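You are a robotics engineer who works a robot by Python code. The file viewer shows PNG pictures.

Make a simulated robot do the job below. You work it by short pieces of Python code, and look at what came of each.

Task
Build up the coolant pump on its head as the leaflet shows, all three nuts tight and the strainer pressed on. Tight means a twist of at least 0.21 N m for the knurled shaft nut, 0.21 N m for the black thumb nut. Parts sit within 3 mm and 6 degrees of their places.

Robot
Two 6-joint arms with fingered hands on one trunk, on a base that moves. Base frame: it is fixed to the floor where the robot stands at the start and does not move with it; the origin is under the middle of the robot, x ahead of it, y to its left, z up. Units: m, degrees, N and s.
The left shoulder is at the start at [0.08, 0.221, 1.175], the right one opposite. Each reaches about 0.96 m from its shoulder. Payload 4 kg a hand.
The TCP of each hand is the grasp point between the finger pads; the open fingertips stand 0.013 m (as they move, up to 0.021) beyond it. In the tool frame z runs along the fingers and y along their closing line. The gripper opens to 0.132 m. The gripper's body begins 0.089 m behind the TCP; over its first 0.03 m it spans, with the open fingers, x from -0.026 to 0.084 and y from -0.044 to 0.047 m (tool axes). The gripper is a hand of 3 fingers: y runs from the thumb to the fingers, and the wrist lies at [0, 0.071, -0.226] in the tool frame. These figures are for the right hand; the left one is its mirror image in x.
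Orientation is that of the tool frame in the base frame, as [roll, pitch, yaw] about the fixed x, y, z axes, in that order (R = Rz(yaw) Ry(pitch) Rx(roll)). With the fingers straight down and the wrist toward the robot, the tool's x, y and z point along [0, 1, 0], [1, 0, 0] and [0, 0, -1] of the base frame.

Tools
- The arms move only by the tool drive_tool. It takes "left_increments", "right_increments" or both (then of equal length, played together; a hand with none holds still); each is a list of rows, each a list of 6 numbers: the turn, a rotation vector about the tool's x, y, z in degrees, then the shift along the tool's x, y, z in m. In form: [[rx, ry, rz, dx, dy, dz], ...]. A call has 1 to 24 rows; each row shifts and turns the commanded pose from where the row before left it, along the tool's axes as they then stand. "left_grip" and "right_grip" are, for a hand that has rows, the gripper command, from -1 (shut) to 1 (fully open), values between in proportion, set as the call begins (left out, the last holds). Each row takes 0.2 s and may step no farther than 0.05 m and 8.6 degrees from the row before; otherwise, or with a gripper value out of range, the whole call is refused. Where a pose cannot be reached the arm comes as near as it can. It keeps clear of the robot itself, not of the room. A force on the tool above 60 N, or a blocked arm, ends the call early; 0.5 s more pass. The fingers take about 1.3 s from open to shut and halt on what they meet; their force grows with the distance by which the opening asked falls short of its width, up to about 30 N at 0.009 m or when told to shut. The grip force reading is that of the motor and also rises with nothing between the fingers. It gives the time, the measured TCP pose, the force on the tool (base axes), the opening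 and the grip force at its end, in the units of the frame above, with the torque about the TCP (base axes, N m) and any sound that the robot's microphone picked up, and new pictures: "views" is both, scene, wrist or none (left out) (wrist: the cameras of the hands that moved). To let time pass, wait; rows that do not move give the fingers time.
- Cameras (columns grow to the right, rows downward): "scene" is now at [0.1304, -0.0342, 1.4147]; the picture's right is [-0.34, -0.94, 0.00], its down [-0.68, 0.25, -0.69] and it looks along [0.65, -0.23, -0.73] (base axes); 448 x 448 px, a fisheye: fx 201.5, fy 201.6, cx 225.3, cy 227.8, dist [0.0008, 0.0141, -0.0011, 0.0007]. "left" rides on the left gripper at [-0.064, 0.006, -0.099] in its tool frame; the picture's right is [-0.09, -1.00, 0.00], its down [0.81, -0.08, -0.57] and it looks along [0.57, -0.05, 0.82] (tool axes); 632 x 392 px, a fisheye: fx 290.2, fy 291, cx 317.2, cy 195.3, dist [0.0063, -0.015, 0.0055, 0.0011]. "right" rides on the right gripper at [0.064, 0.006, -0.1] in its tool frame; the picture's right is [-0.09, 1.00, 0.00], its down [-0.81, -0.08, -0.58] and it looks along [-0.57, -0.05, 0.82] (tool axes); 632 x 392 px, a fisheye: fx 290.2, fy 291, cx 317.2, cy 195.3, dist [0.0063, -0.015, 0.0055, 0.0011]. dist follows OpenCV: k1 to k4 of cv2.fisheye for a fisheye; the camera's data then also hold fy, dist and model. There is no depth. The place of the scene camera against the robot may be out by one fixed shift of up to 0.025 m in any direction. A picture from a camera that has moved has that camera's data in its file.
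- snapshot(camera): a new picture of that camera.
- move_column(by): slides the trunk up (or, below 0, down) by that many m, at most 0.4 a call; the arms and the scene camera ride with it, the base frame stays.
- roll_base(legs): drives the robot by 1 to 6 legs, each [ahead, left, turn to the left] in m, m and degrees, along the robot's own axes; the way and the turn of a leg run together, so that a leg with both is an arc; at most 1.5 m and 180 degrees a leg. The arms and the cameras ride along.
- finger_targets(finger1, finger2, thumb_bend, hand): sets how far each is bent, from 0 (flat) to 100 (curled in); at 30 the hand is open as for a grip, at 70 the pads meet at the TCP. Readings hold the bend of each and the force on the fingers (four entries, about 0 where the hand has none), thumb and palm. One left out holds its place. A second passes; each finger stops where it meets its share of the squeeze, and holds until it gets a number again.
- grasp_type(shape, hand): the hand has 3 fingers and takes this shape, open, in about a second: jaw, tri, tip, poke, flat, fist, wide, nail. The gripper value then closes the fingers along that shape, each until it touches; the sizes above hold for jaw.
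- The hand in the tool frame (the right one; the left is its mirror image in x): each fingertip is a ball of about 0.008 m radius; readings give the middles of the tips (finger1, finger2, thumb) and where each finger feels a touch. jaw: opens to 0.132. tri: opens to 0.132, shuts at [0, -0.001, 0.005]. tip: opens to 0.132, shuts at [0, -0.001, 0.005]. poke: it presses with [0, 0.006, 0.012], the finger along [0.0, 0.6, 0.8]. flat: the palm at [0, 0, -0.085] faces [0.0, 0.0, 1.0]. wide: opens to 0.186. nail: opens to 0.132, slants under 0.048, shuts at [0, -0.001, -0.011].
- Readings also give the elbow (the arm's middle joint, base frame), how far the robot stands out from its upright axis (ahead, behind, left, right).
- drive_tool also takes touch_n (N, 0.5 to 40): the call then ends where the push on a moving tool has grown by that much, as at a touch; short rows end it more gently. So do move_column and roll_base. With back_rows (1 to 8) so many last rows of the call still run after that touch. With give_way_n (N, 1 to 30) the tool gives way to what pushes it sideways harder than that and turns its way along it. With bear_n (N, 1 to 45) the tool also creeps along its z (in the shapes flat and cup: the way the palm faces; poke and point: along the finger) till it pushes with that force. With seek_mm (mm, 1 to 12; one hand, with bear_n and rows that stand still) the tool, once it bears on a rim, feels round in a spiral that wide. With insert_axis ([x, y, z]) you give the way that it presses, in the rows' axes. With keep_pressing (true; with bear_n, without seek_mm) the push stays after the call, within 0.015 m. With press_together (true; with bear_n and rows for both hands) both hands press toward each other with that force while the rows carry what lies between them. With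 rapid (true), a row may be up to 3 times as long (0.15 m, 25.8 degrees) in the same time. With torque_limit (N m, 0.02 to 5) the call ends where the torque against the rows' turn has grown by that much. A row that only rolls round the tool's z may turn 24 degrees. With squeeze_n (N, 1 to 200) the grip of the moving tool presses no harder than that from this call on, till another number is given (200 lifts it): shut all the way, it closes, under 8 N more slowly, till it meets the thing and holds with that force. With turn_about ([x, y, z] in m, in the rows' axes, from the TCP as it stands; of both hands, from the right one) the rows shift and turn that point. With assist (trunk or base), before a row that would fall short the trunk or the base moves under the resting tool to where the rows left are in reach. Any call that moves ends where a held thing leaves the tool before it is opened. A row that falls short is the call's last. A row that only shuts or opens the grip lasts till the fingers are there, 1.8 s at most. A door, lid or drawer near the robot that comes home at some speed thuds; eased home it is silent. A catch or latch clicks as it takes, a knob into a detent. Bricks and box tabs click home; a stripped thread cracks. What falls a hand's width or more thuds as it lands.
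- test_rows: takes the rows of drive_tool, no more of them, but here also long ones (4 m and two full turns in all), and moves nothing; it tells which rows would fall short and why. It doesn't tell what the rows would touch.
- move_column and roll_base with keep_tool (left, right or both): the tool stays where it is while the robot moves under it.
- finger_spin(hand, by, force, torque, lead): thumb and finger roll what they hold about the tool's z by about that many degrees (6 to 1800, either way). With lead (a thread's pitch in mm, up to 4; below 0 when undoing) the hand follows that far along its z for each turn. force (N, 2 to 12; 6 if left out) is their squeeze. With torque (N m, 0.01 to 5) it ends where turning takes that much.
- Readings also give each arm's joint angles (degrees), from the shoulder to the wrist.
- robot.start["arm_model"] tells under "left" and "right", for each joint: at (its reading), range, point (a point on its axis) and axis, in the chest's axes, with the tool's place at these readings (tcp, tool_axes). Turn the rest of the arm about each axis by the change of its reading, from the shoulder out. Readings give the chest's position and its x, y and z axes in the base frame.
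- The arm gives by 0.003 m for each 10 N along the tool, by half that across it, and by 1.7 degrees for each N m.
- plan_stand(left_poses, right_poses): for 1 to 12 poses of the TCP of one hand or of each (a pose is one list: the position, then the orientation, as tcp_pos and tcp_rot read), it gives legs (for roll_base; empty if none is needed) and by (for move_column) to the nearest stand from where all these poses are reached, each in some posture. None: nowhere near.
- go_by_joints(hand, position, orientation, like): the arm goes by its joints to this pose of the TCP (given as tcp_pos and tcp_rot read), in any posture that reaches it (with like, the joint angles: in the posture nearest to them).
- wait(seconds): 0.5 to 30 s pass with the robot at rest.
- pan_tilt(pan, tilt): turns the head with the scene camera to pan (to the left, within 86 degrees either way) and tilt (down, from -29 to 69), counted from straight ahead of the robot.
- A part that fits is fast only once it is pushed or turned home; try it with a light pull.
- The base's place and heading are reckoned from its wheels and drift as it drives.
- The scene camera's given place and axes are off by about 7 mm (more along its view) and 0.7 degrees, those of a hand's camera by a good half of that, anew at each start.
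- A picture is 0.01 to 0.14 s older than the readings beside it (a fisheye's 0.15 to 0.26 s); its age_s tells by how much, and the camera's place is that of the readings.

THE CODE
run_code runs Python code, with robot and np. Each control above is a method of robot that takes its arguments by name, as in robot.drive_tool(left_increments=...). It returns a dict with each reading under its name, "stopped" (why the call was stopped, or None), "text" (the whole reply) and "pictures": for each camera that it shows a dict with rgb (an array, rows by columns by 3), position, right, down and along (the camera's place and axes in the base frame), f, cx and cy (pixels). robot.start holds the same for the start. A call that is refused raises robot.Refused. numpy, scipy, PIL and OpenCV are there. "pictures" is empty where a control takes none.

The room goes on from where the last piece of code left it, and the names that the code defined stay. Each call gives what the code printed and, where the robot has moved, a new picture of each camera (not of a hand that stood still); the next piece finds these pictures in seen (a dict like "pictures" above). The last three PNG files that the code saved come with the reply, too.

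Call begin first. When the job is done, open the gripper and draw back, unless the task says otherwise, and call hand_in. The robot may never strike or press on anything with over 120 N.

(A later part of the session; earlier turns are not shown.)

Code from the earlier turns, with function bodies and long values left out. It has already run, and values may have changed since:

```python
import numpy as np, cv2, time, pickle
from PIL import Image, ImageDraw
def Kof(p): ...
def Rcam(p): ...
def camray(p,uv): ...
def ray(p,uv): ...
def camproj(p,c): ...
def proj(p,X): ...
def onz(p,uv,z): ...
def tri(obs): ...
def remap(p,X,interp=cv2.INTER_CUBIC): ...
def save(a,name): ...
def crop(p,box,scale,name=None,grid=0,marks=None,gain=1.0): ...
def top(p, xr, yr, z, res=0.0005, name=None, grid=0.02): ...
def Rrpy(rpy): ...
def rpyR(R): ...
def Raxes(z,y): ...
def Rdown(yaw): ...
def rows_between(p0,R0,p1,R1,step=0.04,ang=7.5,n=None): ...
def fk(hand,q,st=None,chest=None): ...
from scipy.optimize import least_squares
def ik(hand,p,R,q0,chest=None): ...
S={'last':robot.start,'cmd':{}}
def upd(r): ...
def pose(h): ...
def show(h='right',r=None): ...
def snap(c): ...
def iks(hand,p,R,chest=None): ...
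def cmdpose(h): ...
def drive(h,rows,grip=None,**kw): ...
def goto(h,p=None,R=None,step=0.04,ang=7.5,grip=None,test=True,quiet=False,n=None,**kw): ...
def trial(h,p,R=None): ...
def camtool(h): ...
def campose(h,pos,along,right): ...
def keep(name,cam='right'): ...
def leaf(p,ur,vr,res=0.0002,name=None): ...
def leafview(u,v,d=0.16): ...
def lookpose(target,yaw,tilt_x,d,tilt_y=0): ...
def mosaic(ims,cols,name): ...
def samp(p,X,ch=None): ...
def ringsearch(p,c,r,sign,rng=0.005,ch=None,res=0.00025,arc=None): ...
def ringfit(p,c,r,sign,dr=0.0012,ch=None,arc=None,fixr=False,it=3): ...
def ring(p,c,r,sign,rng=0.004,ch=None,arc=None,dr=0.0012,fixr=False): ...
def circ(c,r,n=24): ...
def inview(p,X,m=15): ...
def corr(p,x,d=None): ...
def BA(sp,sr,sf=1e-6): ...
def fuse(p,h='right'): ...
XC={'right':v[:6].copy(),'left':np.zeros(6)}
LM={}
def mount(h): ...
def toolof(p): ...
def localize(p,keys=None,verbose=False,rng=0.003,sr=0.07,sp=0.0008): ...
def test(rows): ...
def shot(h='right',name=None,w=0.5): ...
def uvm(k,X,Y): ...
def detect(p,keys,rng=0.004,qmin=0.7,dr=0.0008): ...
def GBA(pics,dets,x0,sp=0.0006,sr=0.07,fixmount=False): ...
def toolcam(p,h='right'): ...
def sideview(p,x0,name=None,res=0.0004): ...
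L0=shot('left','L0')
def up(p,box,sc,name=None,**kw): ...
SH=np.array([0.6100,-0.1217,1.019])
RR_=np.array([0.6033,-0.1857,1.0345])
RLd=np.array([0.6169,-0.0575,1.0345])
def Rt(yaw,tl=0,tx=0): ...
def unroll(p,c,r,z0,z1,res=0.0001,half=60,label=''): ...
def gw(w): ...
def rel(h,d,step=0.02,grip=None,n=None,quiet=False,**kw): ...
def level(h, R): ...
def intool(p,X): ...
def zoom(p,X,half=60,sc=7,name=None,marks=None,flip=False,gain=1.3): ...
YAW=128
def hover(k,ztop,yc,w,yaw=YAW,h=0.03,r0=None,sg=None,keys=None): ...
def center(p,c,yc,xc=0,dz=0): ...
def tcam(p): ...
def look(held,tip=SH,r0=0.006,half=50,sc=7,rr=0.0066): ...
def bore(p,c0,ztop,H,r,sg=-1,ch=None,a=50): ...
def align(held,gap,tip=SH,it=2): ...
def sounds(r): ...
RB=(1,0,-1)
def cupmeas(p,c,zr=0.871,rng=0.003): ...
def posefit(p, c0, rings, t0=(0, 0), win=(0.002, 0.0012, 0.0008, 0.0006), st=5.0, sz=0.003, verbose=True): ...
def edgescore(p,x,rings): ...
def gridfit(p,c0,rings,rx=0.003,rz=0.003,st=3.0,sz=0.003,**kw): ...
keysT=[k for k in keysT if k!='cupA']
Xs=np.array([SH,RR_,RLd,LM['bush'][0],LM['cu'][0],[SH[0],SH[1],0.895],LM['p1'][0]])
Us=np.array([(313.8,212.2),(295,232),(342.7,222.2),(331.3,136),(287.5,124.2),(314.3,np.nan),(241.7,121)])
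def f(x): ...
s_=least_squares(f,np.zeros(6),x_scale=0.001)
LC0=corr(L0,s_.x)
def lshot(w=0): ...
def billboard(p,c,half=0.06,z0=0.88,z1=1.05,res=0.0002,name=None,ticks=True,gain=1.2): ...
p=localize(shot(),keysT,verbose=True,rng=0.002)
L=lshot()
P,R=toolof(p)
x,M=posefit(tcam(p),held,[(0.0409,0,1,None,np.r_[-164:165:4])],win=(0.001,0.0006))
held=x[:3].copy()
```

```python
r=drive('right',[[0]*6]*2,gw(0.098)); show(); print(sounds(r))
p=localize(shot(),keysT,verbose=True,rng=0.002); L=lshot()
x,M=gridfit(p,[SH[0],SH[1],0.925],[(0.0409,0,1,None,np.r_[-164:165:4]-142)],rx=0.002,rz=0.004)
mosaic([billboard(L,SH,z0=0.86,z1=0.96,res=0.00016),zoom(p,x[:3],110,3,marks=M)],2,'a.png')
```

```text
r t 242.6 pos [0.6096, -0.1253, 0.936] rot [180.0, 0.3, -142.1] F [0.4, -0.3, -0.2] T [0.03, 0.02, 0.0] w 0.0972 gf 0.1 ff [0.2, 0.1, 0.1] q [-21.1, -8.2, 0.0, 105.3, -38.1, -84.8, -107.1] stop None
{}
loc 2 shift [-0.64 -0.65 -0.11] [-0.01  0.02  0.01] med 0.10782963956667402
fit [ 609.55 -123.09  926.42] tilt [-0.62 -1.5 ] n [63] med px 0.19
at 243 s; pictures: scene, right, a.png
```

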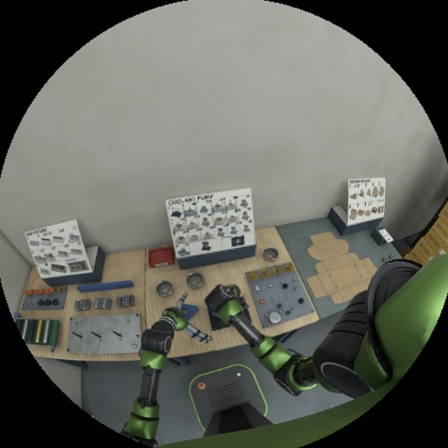

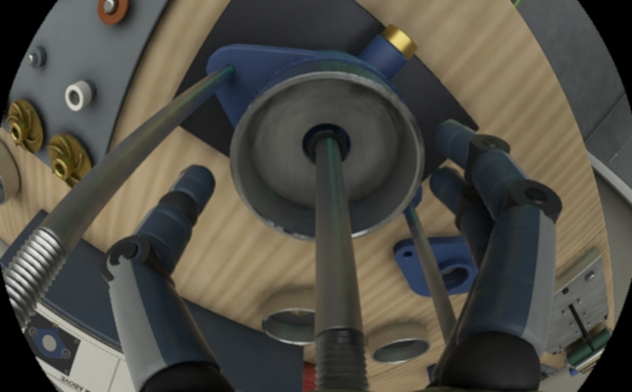

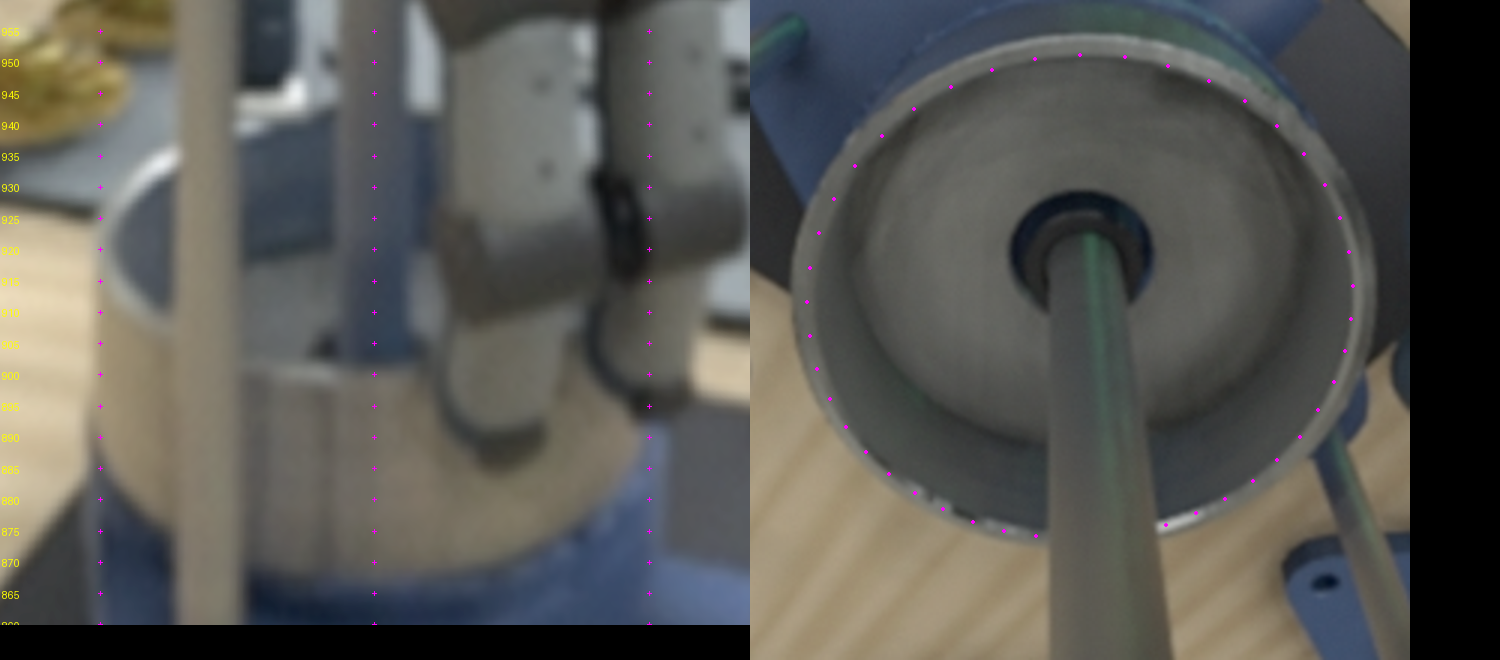

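```python
rel('right',[0,0,0.135],step=0.012)
p=localize(shot(),keysT,verbose=True,rng=0.002)
x,M=gridfit(p,[SH[0],SH[1],0.925],[(0.0409,0,1,None,None)],rx=0.002,rz=0.004)
goto('right',[0.62,-0.27,1.075],Rt(YAW),step=0.03)
goto('right',[0.60,-0.28,0.99],Rt(150,-25),step=0.02)
p2=localize(shot(),keysT,verbose=True,rng=0.002); L=lshot()
mosaic([billboard(L,SH,z0=0.85,z1=0.96,res=0.00016),billboard(p2,SH,z0=0.85,z1=0.96,res=0.00016)],2,'a.png')
def unroll2(p,c,r,z0,z1,half=80,res=0.0001,W=700,gain=0.75):
    d=p['position'][:2]-np.array(c[:2]); a0=np.arctan2(d[1],d[0])
    a=a0+np.radians(np.linspace(-half,half,W)); zs=np.arange(z1,z0,-res)
    X=np.stack(np.broadcast_arrays((c[0]+r*np.cos(a))[None],(c[1]+r*np.sin(a))[None],zs[:,None]),-1)
    im=Image.fromarray((255*(remap(p,X)/255.)**gain).astype(np.uint8)); dr=ImageDraw.Draw(im)
    for z in np.arange(np.ceil(z0*250)/250,z1,0.004):
        y=(z1-z)/res; dr.text((2,y-5),'%d'%round(z*1000),fill=(255,255,0))
        for xx in range(50,W,100): dr.line([xx-3,y,xx+3,y],fill=(255,0,255))
    return np.array(im)
mosaic([unroll2(L,SH,0.044,0.885,0.935),unroll2(p2,SH,0.044,0.885,0.935)],2,'b.png')
```

```text
r t 245.9 pos [0.6101, -0.1263, 1.0683] rot [180.0, 0.3, -142.1] F [0.2, -0.2, 0.1] T [0.03, 0.04, -0.01] w 0.0972 gf 0.1 ff [0.0, 0.1, 0.0] q [-21.2, -3.8, 0.0, 124.0, -39.2, -103.0, -121.4] stop None
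loc 6 shift [-0.38  0.24  0.49] [-0.03  0.    0.03] med 0.08418371081592113
fit [ 609.7  -123.3   927.64] tilt [0.12 2.01] n [79] med px 0.14
r t 248.0 pos [0.6219, -0.2697, 1.0757] rot [180.0, -0.3, -141.8] F [-0.1, 0.0, 0.0] T [-0.02, 0.05, -0.02] w 0.0972 gf 0.0 ff [0.0, 0.1, 0.1] q [4.4, -4.5, 0.0, 126.0, -28.6, -92.0, -140.9] stop None
r t 249.5 pos [0.5995, -0.2785, 0.9946] rot [179.9, 24.2, -120.9] F [-0.4, 0.2, 0.2] T [-0.03, 0.04, 0.02] w 0.0972 gf 0.0 ff [0.0, 0.1, 0.0] q [29.7, -17.4, 0.0, 119.8, 19.8, -60.9, -172.7] stop None
loc 4 shift [ 0.02 -0.08 -0.27] [-0.01 -0.01  0.04] med 0.04682881215803292
at 250 s; pictures: scene, right, a.png, b.png
```

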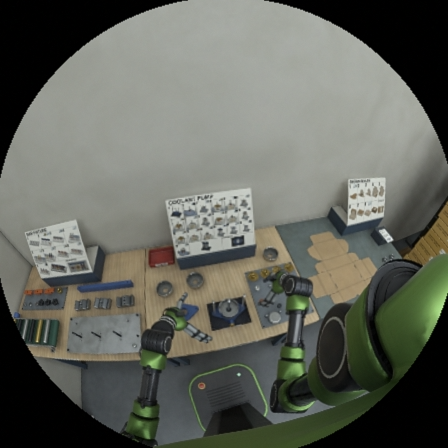

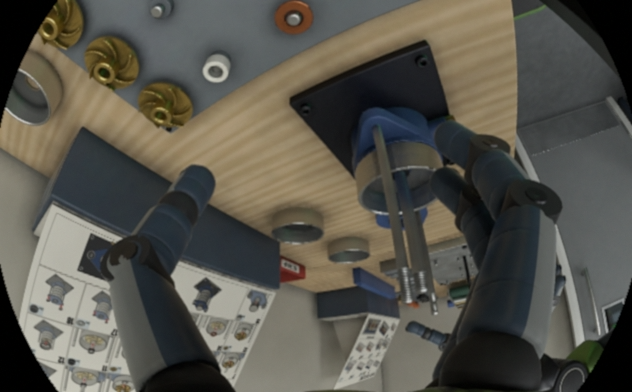

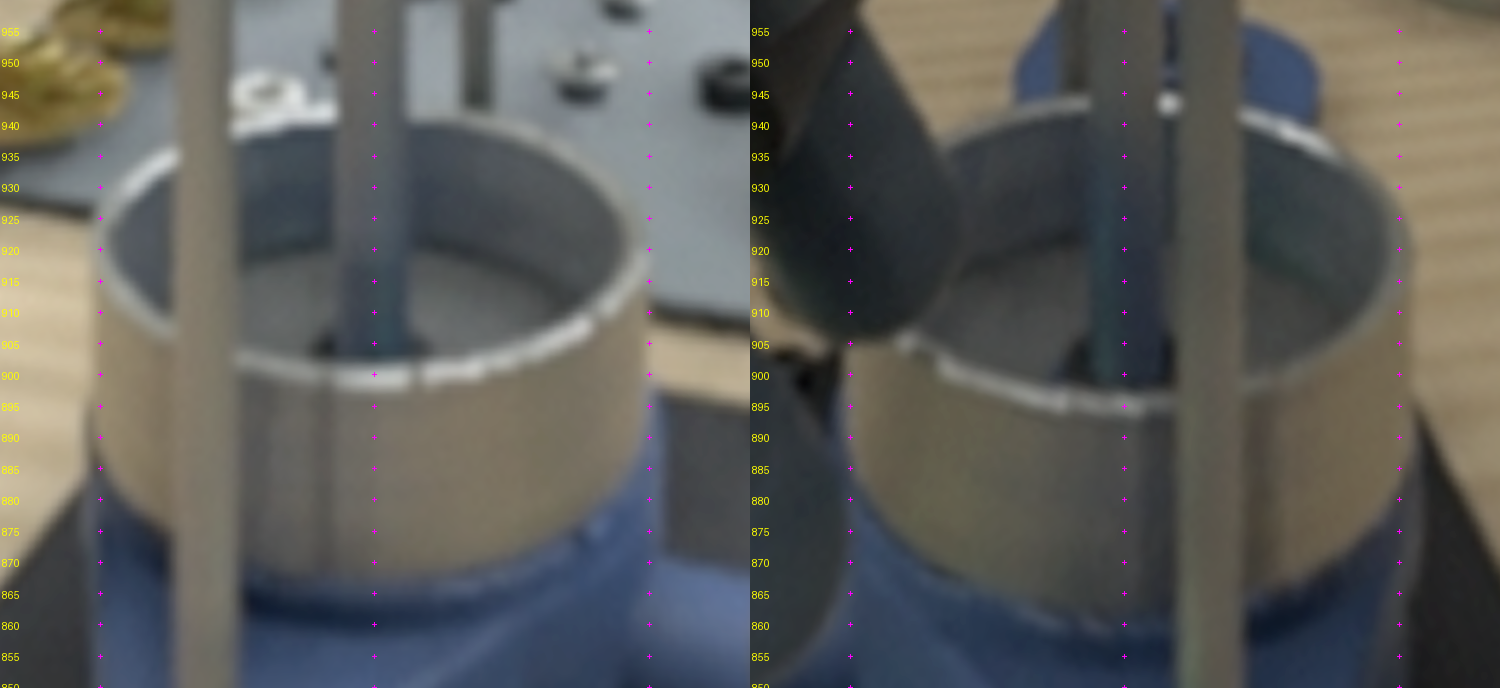

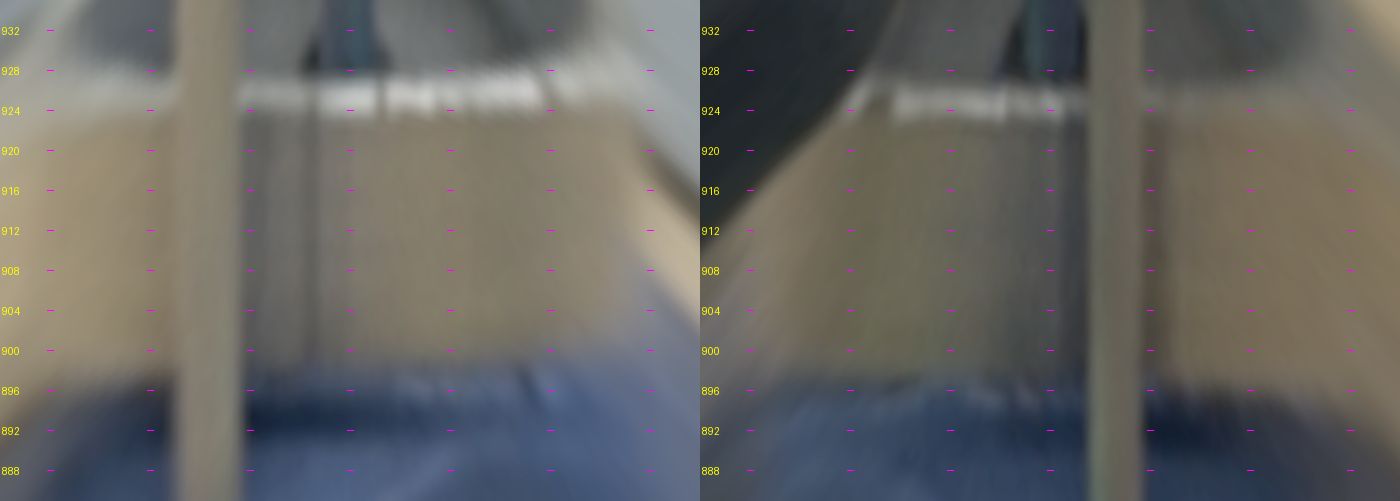

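```python
CUPT=[(0.0412,0,1,None,None)]
goto('right',[0.66,-0.33,0.99],Rt(YAW),step=0.03,grip=gw(0.03))
p,c=hover('i1',0.871,0.0018,0.028,h=0.035)
top(p,(c[0]-0.04,c[0]+0.04),(c[1]-0.04,c[1]+0.04),0.8635,0.0001,'b.png',0.01)
```

```text
r t 251.6 pos [0.6601, -0.3309, 0.9907] rot [-180.0, -0.3, -141.8] F [0.2, 0.4, -0.2] T [-0.01, 0.02, -0.02] w 0.0295 gf 0.0 ff [0.0, 0.0, 0.0] q [13.5, -1.7, 0.0, 107.9, -24.8, -74.5, -141.6] stop None
r t 253.3 pos [0.759, -0.3083, 0.9064] rot [-179.9, 0.1, -142.3] F [0.5, 0.3, 0.2] T [-0.04, -0.01, 0.02] w 0.0273 gf 0.0 ff [0.0, 0.0, 0.1] q [8.1, 12.3, 0.0, 77.1, -30.6, -61.9, -127.4] stop None
loc 1 shift [-0.21 -0.39 -0.07] [-0.01  0.    0.  ] med 0.008092347189901261
ring [ 0.7558 -0.3083  0.8704] 0.006471884723438513 0.7361111111111112 map [ 0.7561 -0.3084  0.8704] tool [ 2.4837  2.6692 35.3375]
at 254 s; pictures: scene, right, a.png, b.png
```

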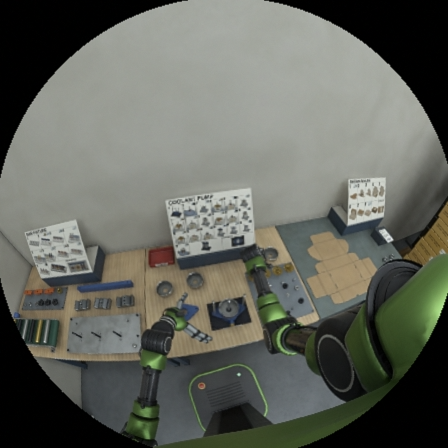

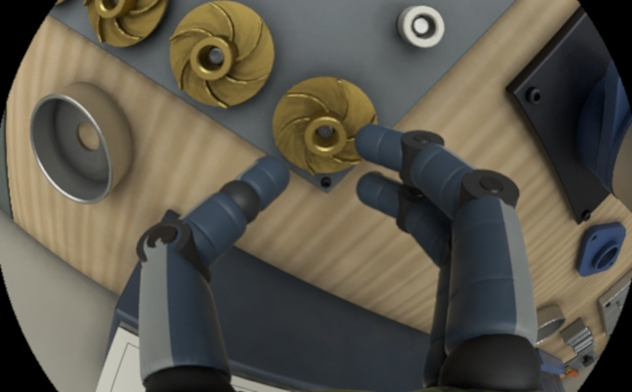

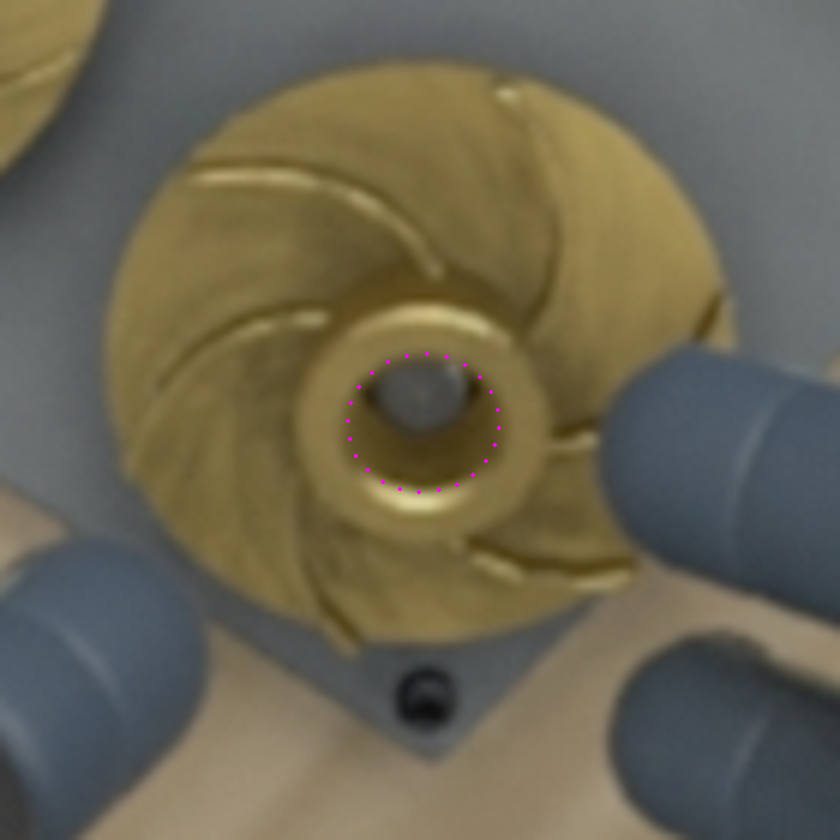

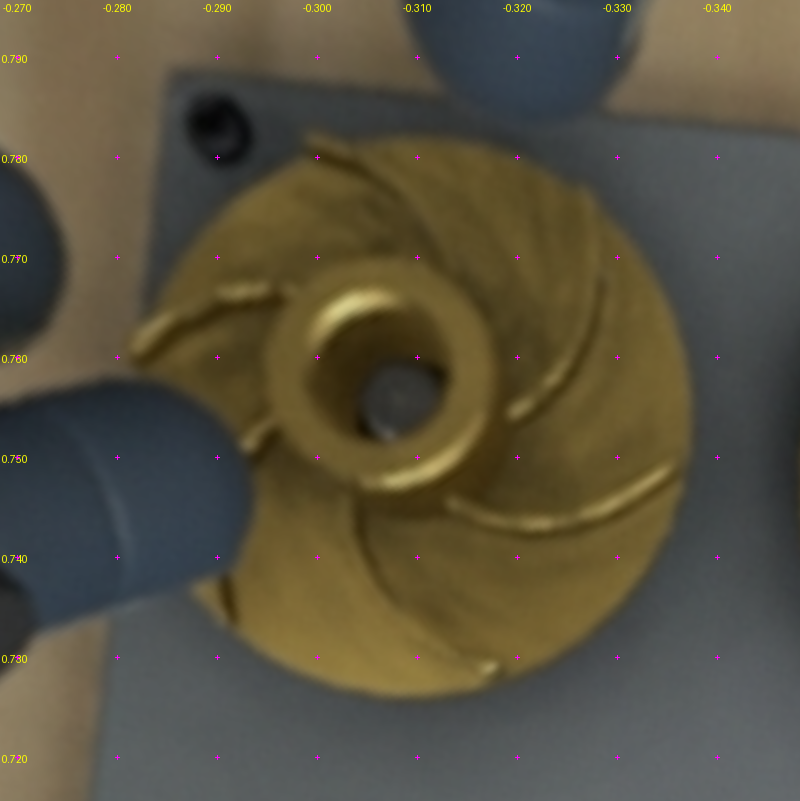

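```python
goto('right',None,Rt(136),grip=gw(0.024))
p=localize(shot(),[k for k in keysT if k!='i1'],rng=0.002)
c,rr,q=ring(p,LM['i1'][0],0.0064,1,0.002); print(c,rr,q)
center(p,c,0.0016,dz=-0.014)
p=shot(); c,rr,q=ring(p,LM['i1'][0],0.0064,1,0.002); print(c,rr,q,intool(p,c)*1000)
center(p,c,0.0016,dz=-0.004)
r=rel('right',[0,0,-0.018],step=0.001,touch_n=2)
p=shot(); c,rr,q=ring(p,LM['i1'][0],0.0064,1,0.002); print(c,rr,q,intool(p,c)*1000,toolof(p)[0],S['last']['right_finger forces'])
zoom(p,c,80,6,'a.png')
```

```text
r t 254.7 pos [0.7588, -0.3092, 0.905] rot [180.0, 0.1, -134.0] F [0.2, 0.2, 0.2] T [-0.01, -0.03, 0.02] w 0.0246 gf 0.0 ff [0.0, 0.1, 0.0] q [9.2, 11.3, 0.0, 78.3, -25.8, -57.8, -137.2] stop None
[ 0.7556 -0.3082  0.8704] 0.0064450955086880245 0.6666666666666666
[ 0.7562 -0.3073  0.8704] 0.006512469574837324 0.6805555555555556 [-1.5981  1.2528 20.9688]
r t 260.5 pos [0.7576, -0.3078, 0.878] rot [179.9, 0.1, -134.0] F [0.9, 1.0, 0.7] T [0.01, 0.04, 0.0] w 0.025 gf 0.0 ff [0.1, 0.0, 0.1] q [9.1, 11.9, 0.0, 72.6, -27.4, -53.3, -134.4] stop stopped in row 14 (right hand): the force on the tool changed by as much as was asked; the commanded pose now lies on the row's line, as far along as the tool got
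[ 0.7567 -0.3071  0.8704] 0.006541103756420917 0.6805555555555556 [0.6568 1.9302 6.9055] [ 0.7586 -0.308   0.8773] [0.1, 0.0, 0.0, 0.0, 0.0, 0.1]
at 261 s; pictures: scene, right, a.png
```

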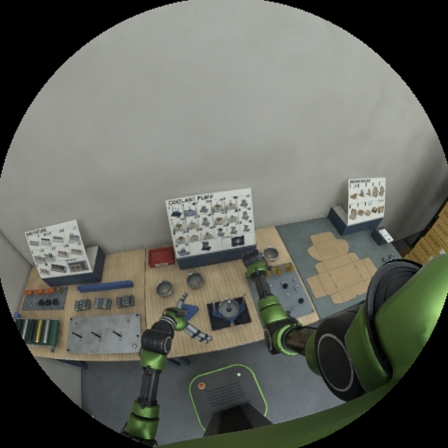

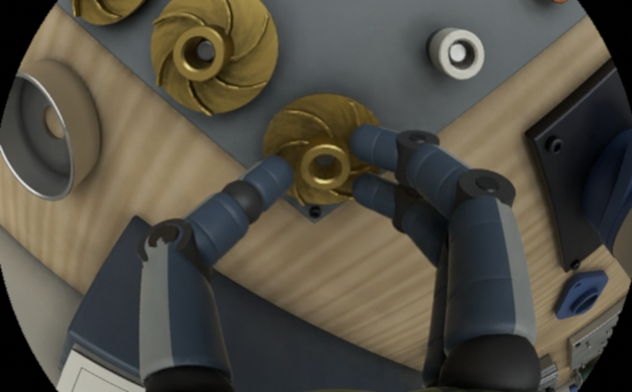

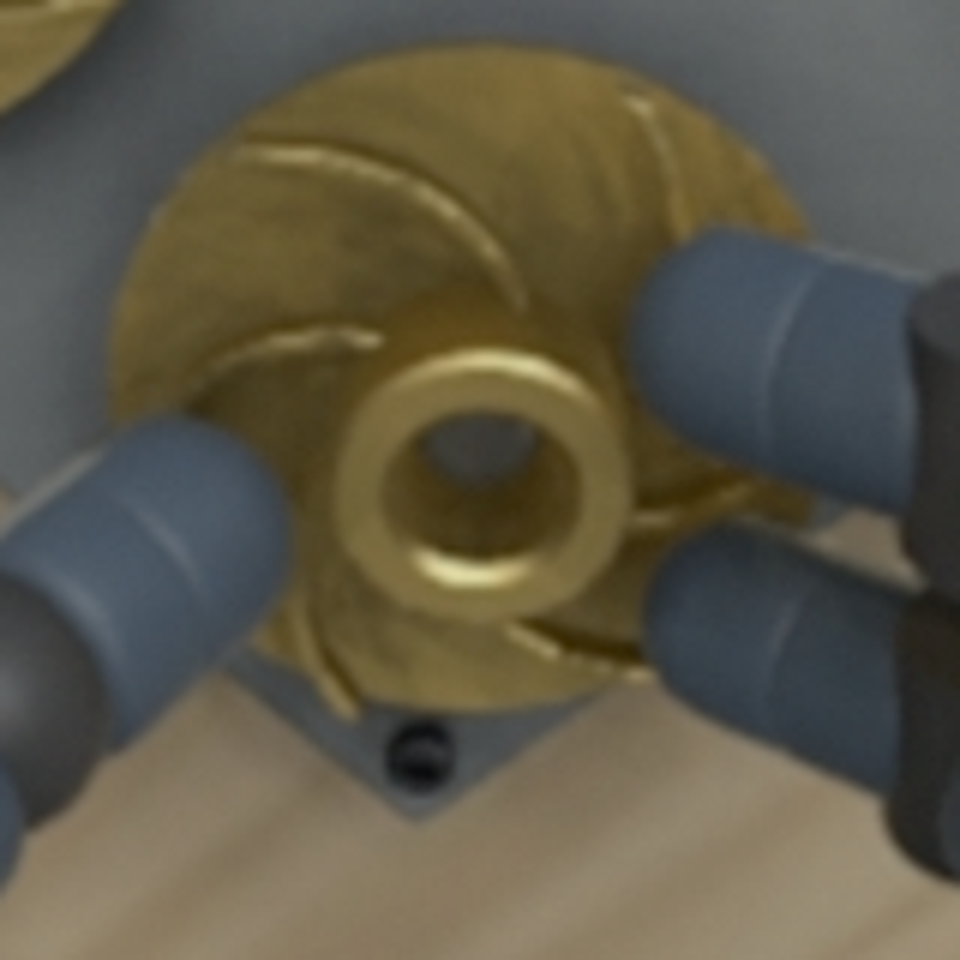

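```python
r=rel('right',[0,0,-0.005],step=0.0005,touch_n=4)
r=upd(robot.wait(seconds=0.7)); show(); print(r['right_mean force'] if 'right_mean force' in r else '', r['right_finger forces']); print(r['text'][-900:])
p=shot(w=0); zoom(p,c,80,6,'a.png')
```

```text
r t 262.9 pos [0.7577, -0.3077, 0.8782] rot [179.9, 0.1, -134.0] F [0.8, 0.2, 1.0] T [-0.03, 0.03, 0.01] w 0.0247 gf 0.1 ff [0.8, 0.0, 0.0] q [9.1, 11.9, 0.0, 72.6, -27.4, -53.3, -134.4] stop stopped in row 7 (right hand): the force on the tool changed by as much as was asked; the commanded pose now lies on the row's line, as far along as the tool got
r t 263.6 pos [0.757, -0.3078, 0.8771] rot [179.9, 0.1, -134.0] F [-0.5, 0.7, 1.3] T [0.0, -0.01, 0.01] w 0.0247 gf 0.1 ff [1.6, 0.0, 0.1] q [9.1, 11.8, 0.0, 72.7, -27.4, -53.3, -134.4] stop None
[0.55, 0.1, 1.33] [1.6, 0.0, 0.1, 0.0, 0.4, 0.0]
 1.1735]
right_tcp_pos: [0.757, -0.3078, 0.8771]
right_tcp_rot: [179.9, 0.1, -134.0]
right_contact_force: [-0.5, 0.7, 1.3]
right_mean force: [0.55, 0.1, 1.33]
right_wrist_torque: [0.0, -0.01, 0.01]
right_gripper_width: 0.0247
right_gripper_force: 0.1
right_shape: jaw
right_bend: [63.0, 63.0, 62.0]
right_finger forces: [1.6, 0.0, 0.1, 0.0, 0.4, 0.0]
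right_fingertips: [[0.012, 0.02, 0.0049], [-0.012, 0.0206, 0.0046], [0.0, -0.0214, 0.004]]
right_touch: [[0.0071, 0.0194, 0.0138], -, [-0.0003, -0.0227, 0.0148]]
right_joint angles: [9.1, 11.8, 0.0, 72.7, -27.4, -53.3, -134.4]
right_elbow: [0.372, -0.2091, 1.1731]
trunk travel left (down, up): [-0.786, 0.054]
robot x, y, heading: [0.1782, 0.0295, 0.5]
stands out: [0.631, 0.29, 0.335, 0.408]
chest position: [0.1805, 0.0298, 1.5326]
chest axes: [[1.0, 0.0066, -0.0015], [-0.0066, 1.0, 0.0002], [0.0015, -0.0002, 1.0]]
head pan, tilt: [-19.8, 46.4]
at 264 s; pictures: scene, a.png
```

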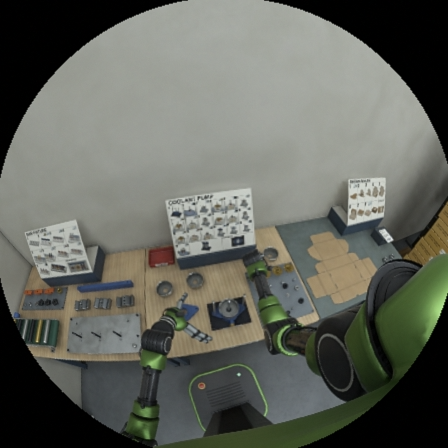

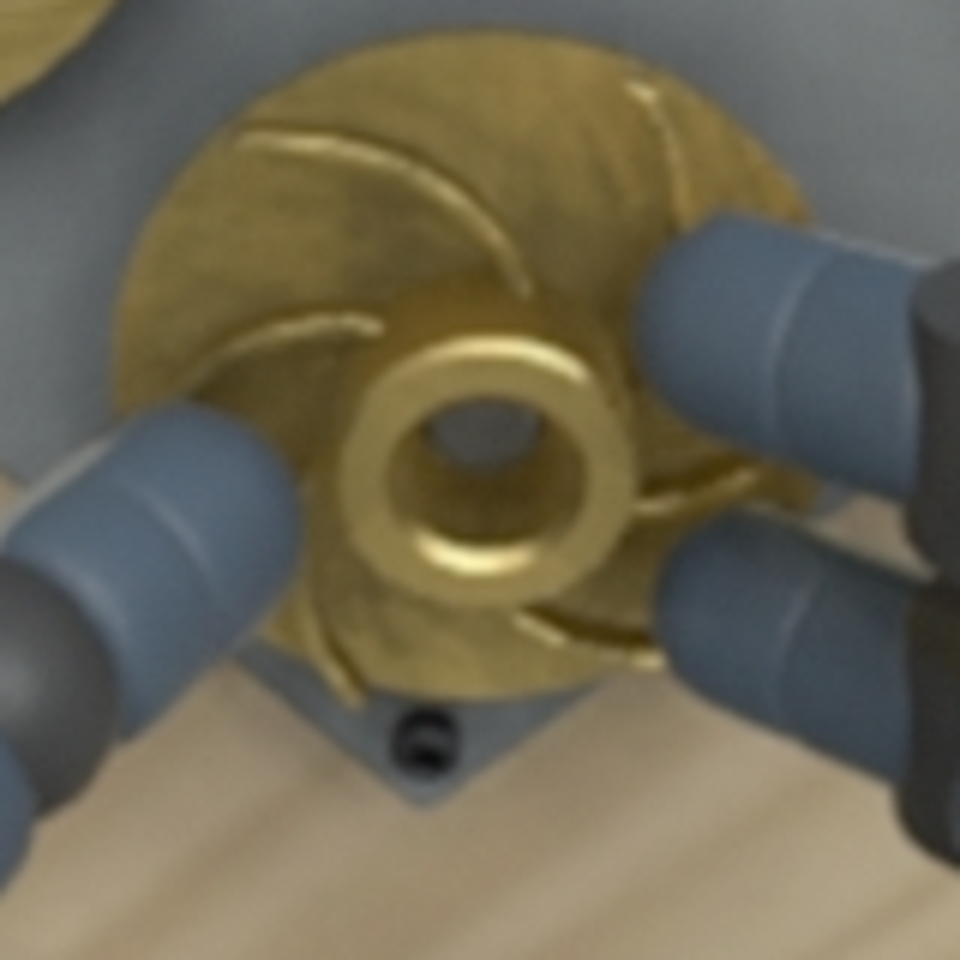

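```python
rel('right',[0,0,0.022],step=0.008)
upd(robot.grasp_type(shape='nail',hand='right'))
r=drive('right',[[0]*6],gw(0.028)); print(r['right_fingertips'],r['right_gripper_width'])
def hubmeas(p,X):
    c,rr,q=ring(p,X,0.0065,1,0.002); print('hub',c,round(rr,5),round(q,2),'tool',(intool(p,c)*1000).round(2)); return c
rel('right',[0,0,-0.012],step=0.006)
p=shot(); c=hubmeas(p,LM['i1'][0]); center(p,c,0.0016,dz=-0.008)
p=shot(); c=hubmeas(p,c); center(p,c,0.0016,dz=-0.003)
r=rel('right',[0,0,-0.018],step=0.001,touch_n=2.5)
p=shot(); c=hubmeas(p,c); print(toolof(p)[0],S['last']['right_finger forces'],S['last'].get('right_touch'))
zoom(p,c,90,5,'a.png')
```

```text
r t 264.6 pos [0.7567, -0.3091, 0.8991] rot [180.0, 0.2, -134.0] F [-0.2, 0.8, -0.8] T [-0.04, 0.03, 0.0] w 0.0248 gf 0.0 ff [0.0, 0.1, 0.1] q [9.1, 11.1, 0.0, 77.3, -26.1, -56.7, -136.5] stop None
[[0.0122, 0.0215, -0.0106], [-0.0123, 0.0213, -0.0118], [-0.0006, -0.0218, -0.0131]] 0.0279
r t 268.9 pos [0.7577, -0.309, 0.8866] rot [180.0, 0.1, -134.0] F [0.5, -1.1, 0.3] T [-0.01, 0.03, 0.01] w 0.0285 gf 0.1 ff [0.1, 0.0, 0.1] q [9.2, 11.5, 0.0, 74.8, -26.8, -54.9, -135.5] stop None
hub [ 0.7566 -0.3085  0.8704] 0.00645 0.71 tool [ 0.88  1.95 16.01]
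hub [ 0.7555 -0.3086  0.8704] 0.00648 0.64 tool [0.23 2.24 7.39]
r t 275.4 pos [0.757, -0.3075, 0.86] rot [180.0, 0.1, -134.0] F [-0.1, 0.1, 0.6] T [0.0, 0.01, 0.02] w 0.0285 gf 0.1 ff [0.0, 0.0, 0.0] q [9.1, 12.3, 0.0, 69.3, -28.5, -50.7, -132.6] stop stopped in row 18 (right hand): the force on the tool changed by as much as was asked; the commanded pose now lies on the row's line, as far along as the tool got
hub [ 0.7566 -0.3073  0.8704] 0.00644 0.67 tool [-0.35  0.37 -9.7 ]
[ 0.7566 -0.3078  0.8607] [0.0, 0.1, 0.0, 0.0, 0.5, 0.1] [None, None, [0.0002, -0.022, -0.0007]]
at 276 s; pictures: scene, right, a.png
```

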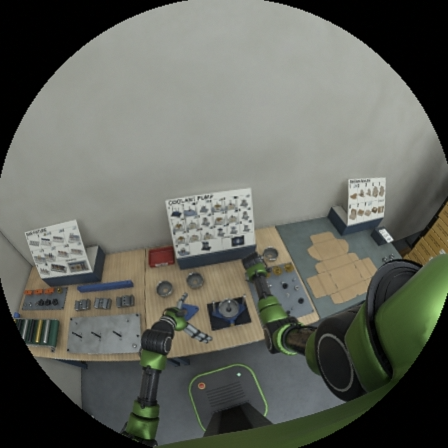

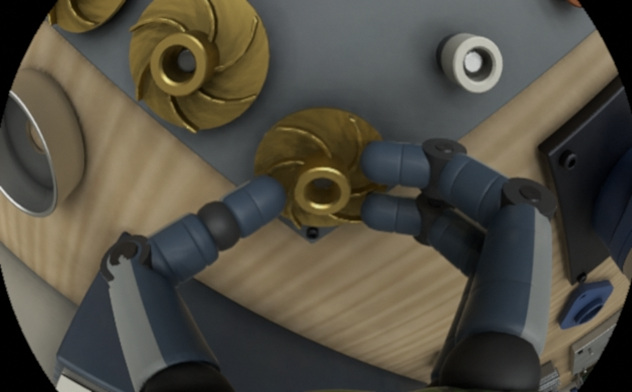

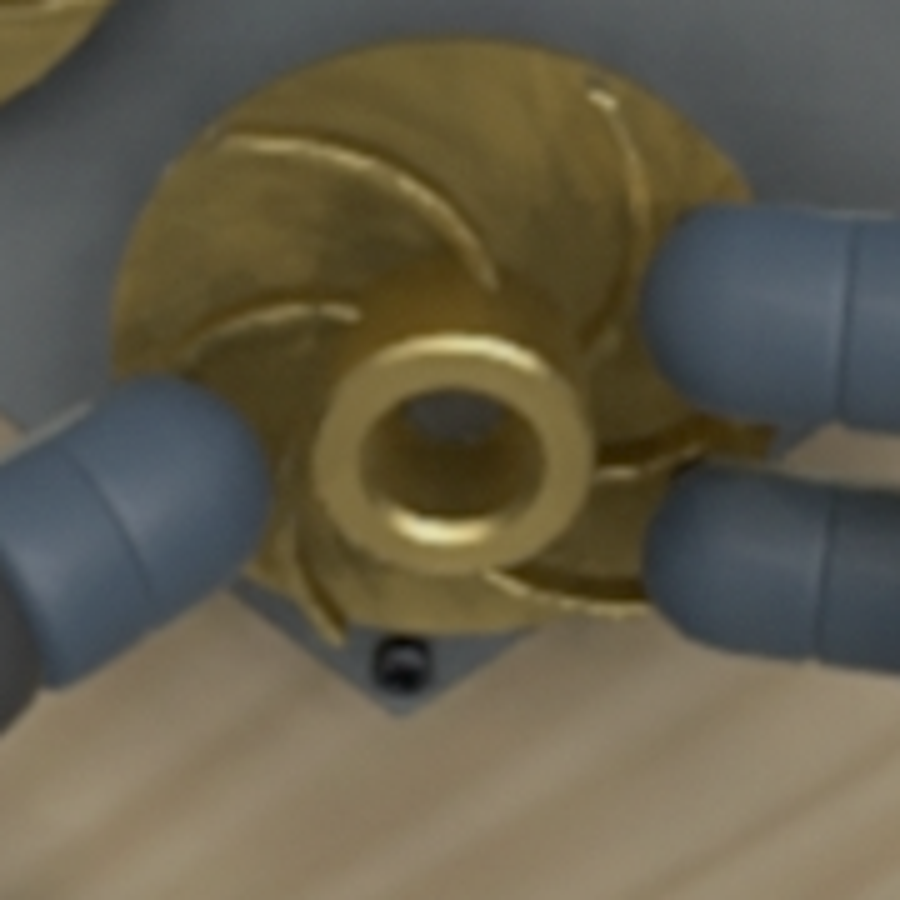

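```python
rel('right',[0,0,0.04],step=0.01)
upd(robot.grasp_type(shape='jaw',hand='right'))
goto('right',None,Rt(YAW),grip=gw(0.069)); drive('right',[[0]*6],gw(0.069))
p=shot(); c=hubmeas(p,LM['i1'][0]); P,R=toolof(p); center(p,c,0.0005,dz=0.880-P[2])
p=shot(); c=hubmeas(p,LM['i1'][0]); P,R=toolof(p); center(p,c,0.0005,dz=0.872-P[2])
p=shot(); P,R=toolof(p)
r=rel('right',[0,0,0.8645-P[2]],step=0.001,touch_n=3)
p=shot(); c=hubmeas(p,c); print(toolof(p)[0],S['last'].get('right_touch'))
zoom(p,c,110,4,'a.png')
```

```text
r t 277.4 pos [0.7573, -0.3083, 0.9002] rot [180.0, 0.2, -134.0] F [0.7, 1.1, -0.1] T [-0.02, 0.04, -0.03] w 0.0285 gf 0.0 ff [0.1, 0.1, 0.1] q [9.1, 11.1, 0.0, 77.6, -26.1, -56.9, -136.6] stop None
r t 279.4 pos [0.7566, -0.3086, 0.9012] rot [-180.0, -0.2, -141.8] F [0.2, 0.7, 0.5] T [0.06, 0.01, -0.02] w 0.0813 gf 0.1 ff [0.1, 0.0, 0.0] q [8.0, 12.1, 0.0, 76.4, -30.9, -61.4, -127.3] stop None
hub [ 0.7562 -0.3081  0.8704] 0.00647 0.69 tool [ 0.23  0.85 30.44]
hub [ 0.7564 -0.3079  0.8704] 0.00651 0.67 tool [-1.24  0.64  9.92]
r t 285.5 pos [0.7556, -0.3073, 0.8648] rot [-180.0, -0.3, -141.8] F [-0.6, 0.1, -0.6] T [-0.03, -0.01, 0.03] w 0.0681 gf 0.0 ff [0.0, 0.1, 0.0] q [7.9, 13.3, 0.0, 68.5, -33.2, -55.7, -123.1] stop None
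hub [ 0.7564 -0.3081  0.8704] 0.00644 0.64 tool [ 0.07 -0.22 -6.34]
[ 0.7563 -0.3079  0.864 ] [None, None, [0.0002, -0.022, -0.0007]]
at 286 s; pictures: scene, right, a.png
```

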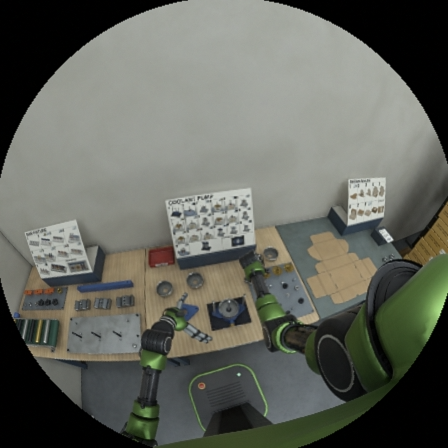

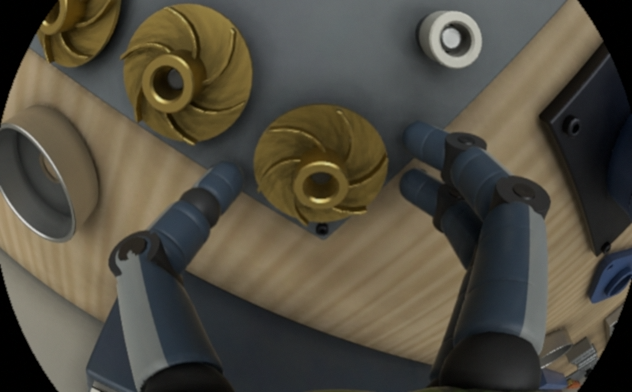

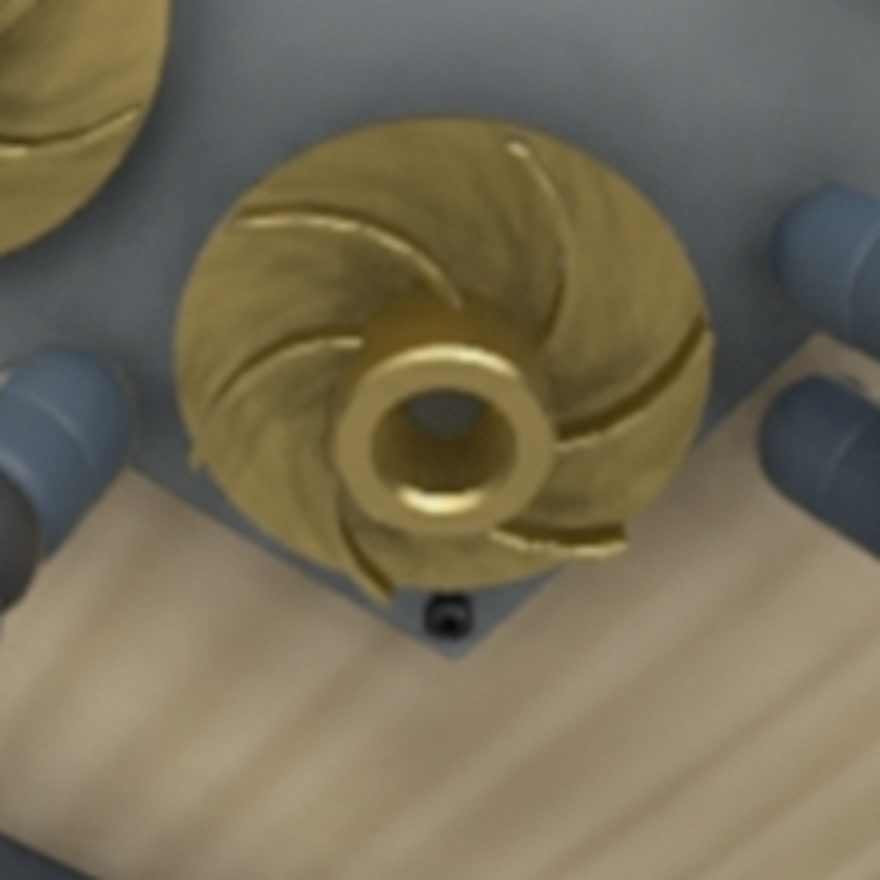

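```python
def upd(r):
    if 'right_tcp_pos' in r or 'left_tcp_pos' in r:
        d={k:v for k,v in S['last'].items() if k in robot.start}; d.update(r); S['last']=d
        sn={k:r[k] for k in r if k not in robot.start and not any(t in k for t in ['mean force','joints allow','_touch'])}
        if sn: print('   NOTE',sn)
    return r
r=drive('right',[[0]*6],-1,squeeze_n=12); show(); print(r['right_finger forces'],r['right_fingertips'],r.get('right_touch'))
rel('right',[0,0,0.012],step=0.002)
rel('right',[0,0,0.02],step=0.005)
p=shot(); r=S['last']; print(r['right_finger forces'],r['right_fingertips'],r.get('right_touch'),r.get('right_mean force'))
IMP=[(0.0065,0,1,None,None),(0.0293,0.0135,-1,RB,np.r_[-60:61:4,120:241:4])]
x,M=gridfit(tcam(p),[0,0,-0.0064],IMP)
zoom(tcam(p),[0,0,0],100,5,'a.png',marks=M)
```

```text
r t 287.4 pos [0.7557, -0.3075, 0.8644] rot [-180.0, -0.3, -141.8] F [0.7, -0.8, -0.1] T [-0.02, 0.01, -0.01] w 0.0505 gf 11.8 ff [5.3, 5.3, 0.0] q [7.9, 13.3, 0.0, 68.4, -33.2, -55.7, -123.0] stop None
[5.3, 5.3, 0.0, 0.0, 10.6, 0.0] [[0.0115, 0.0329, 0.0048], [-0.0117, 0.0332, 0.0049], [-0.0002, -0.0333, 0.0048]] [[0.0084, 0.0281, 0.0047], [-0.0092, 0.0281, 0.0049], [-0.0001, -0.0274, 0.0042]]
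r t 289.1 pos [0.7569, -0.3081, 0.8773] rot [-180.0, -0.3, -141.8] F [0.3, -0.1, -0.4] T [0.01, 0.0, -0.03] w 0.0505 gf 11.5 ff [5.3, 5.6, 0.0] q [7.9, 12.8, 0.0, 71.3, -32.4, -57.6, -124.5] stop None
r t 290.3 pos [0.7556, -0.3076, 0.8969] rot [-180.0, -0.3, -141.8] F [-0.2, 0.1, -0.1] T [-0.01, 0.01, -0.06] w 0.0505 gf 12.1 ff [5.4, 5.5, 0.0] q [8.0, 12.2, 0.0, 75.4, -31.2, -60.6, -126.8] stop None
[5.4, 5.6, 0.1, 0.1, 10.7, 0.1] [[0.0115, 0.0329, 0.0048], [-0.0117, 0.0332, 0.0049], [-0.0002, -0.0333, 0.0048]] [[0.0093, 0.0284, 0.0049], [-0.0087, 0.0285, 0.0054], [0.0001, -0.0271, 0.0035]] [0.11, 0.14, -0.74]
fit [-0.34  1.32 -5.98] tilt [ 0.77 -1.64] n [68, 58] med px 0.2
at 291 s; pictures: scene, right, a.png
```

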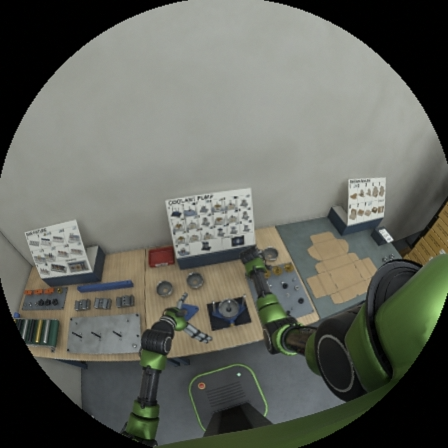

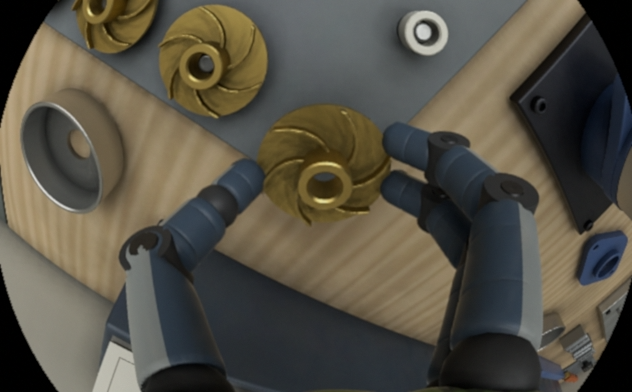

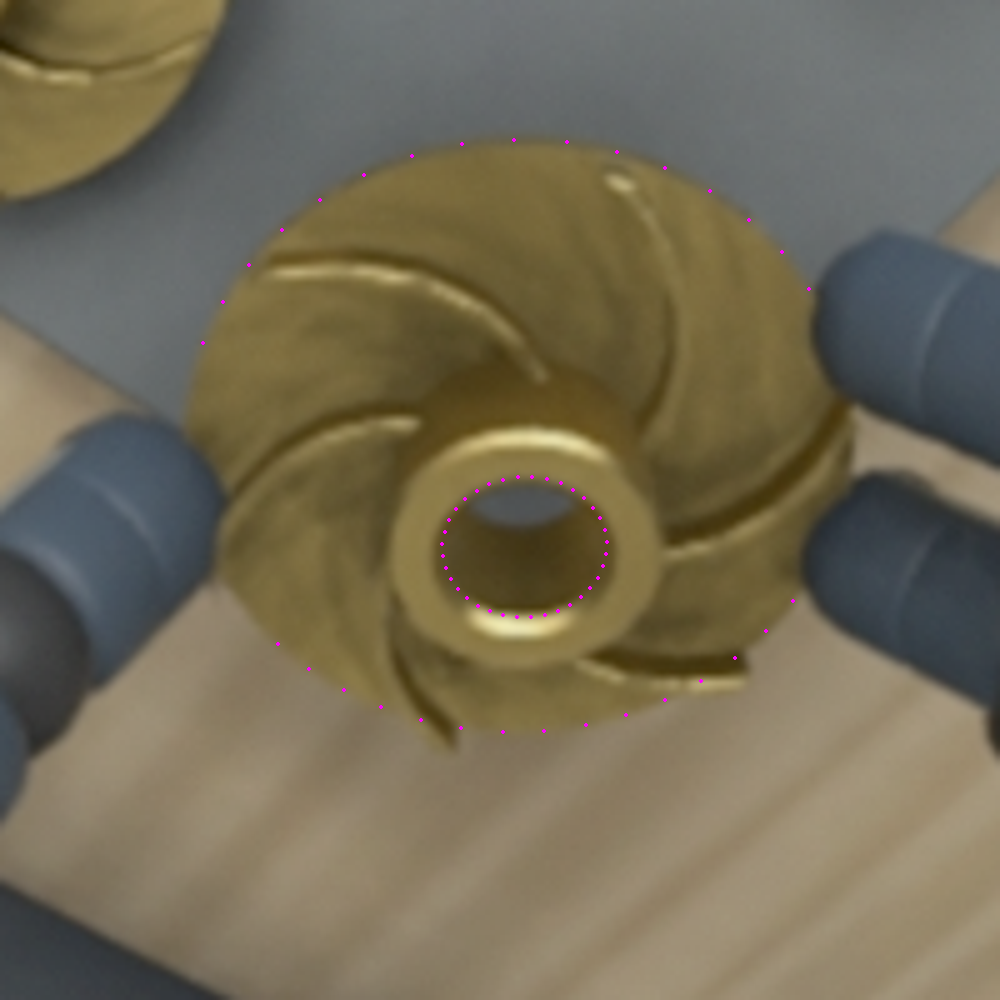

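```python
keysT=[k for k in keysT if k!='i1']
def carry(held,tip=SH,gap=0.02,zt=1.08,yaw=YAW):
    R=Rt(yaw); p0,_=pose('right')
    goto('right',[p0[0],p0[1],zt],R,step=0.025,quiet=True)
    goto('right',np.r_[(tip-R@held)[:2],zt],R,step=0.025,quiet=True)
    goto('right',tip-R@held+[0,0,gap],R,step=0.01,quiet=True)
    upd(robot.wait(seconds=0.5)); level('right',R); show()
c1,c2=bore(p,[0,0.0013],-0.0064,0.016,0.0065,1,RB,a=36)
held=np.r_[(c1[:2]+c2[:2])/2,0.0096]
carry(held)
p=shot(); c1,c2=bore(p,held,-0.0064,0.016,0.0065,-1,None,a=32)
x,M=gridfit(tcam(p),[0,0.001,-0.0064],IMP[:1],st=0.1,sz=0.0002)
zoom(tcam(p),[0,0,0],50,9,'a.png',marks=np.r_[circ(c1,0.0065),circ(c2,0.0065)])
```

```text
bore [-0.4486  1.3082 -6.4   ] 1.0 [0.  1.3 9.6] 0.0
r t 298.4 pos [0.6118, -0.1249, 1.0496] rot [-179.9, 0.3, -141.9] F [-0.9, 1.0, -1.2] T [-0.02, 0.04, 0.0] w 0.0505 gf 12.0 ff [5.7, 5.9, 0.0] q [-21.3, -4.7, 0.0, 121.5, -38.8, -100.4, -119.2] stop None
bore [-0.7462  1.3553 -6.4   ] 1.0 [-0.2243  1.3041  9.6   ] 0.0
fit [ 2.01  1.42 -9.39] tilt [0.01 0.02] n [73] med px 0.13
at 299 s; pictures: scene, right, a.png
```

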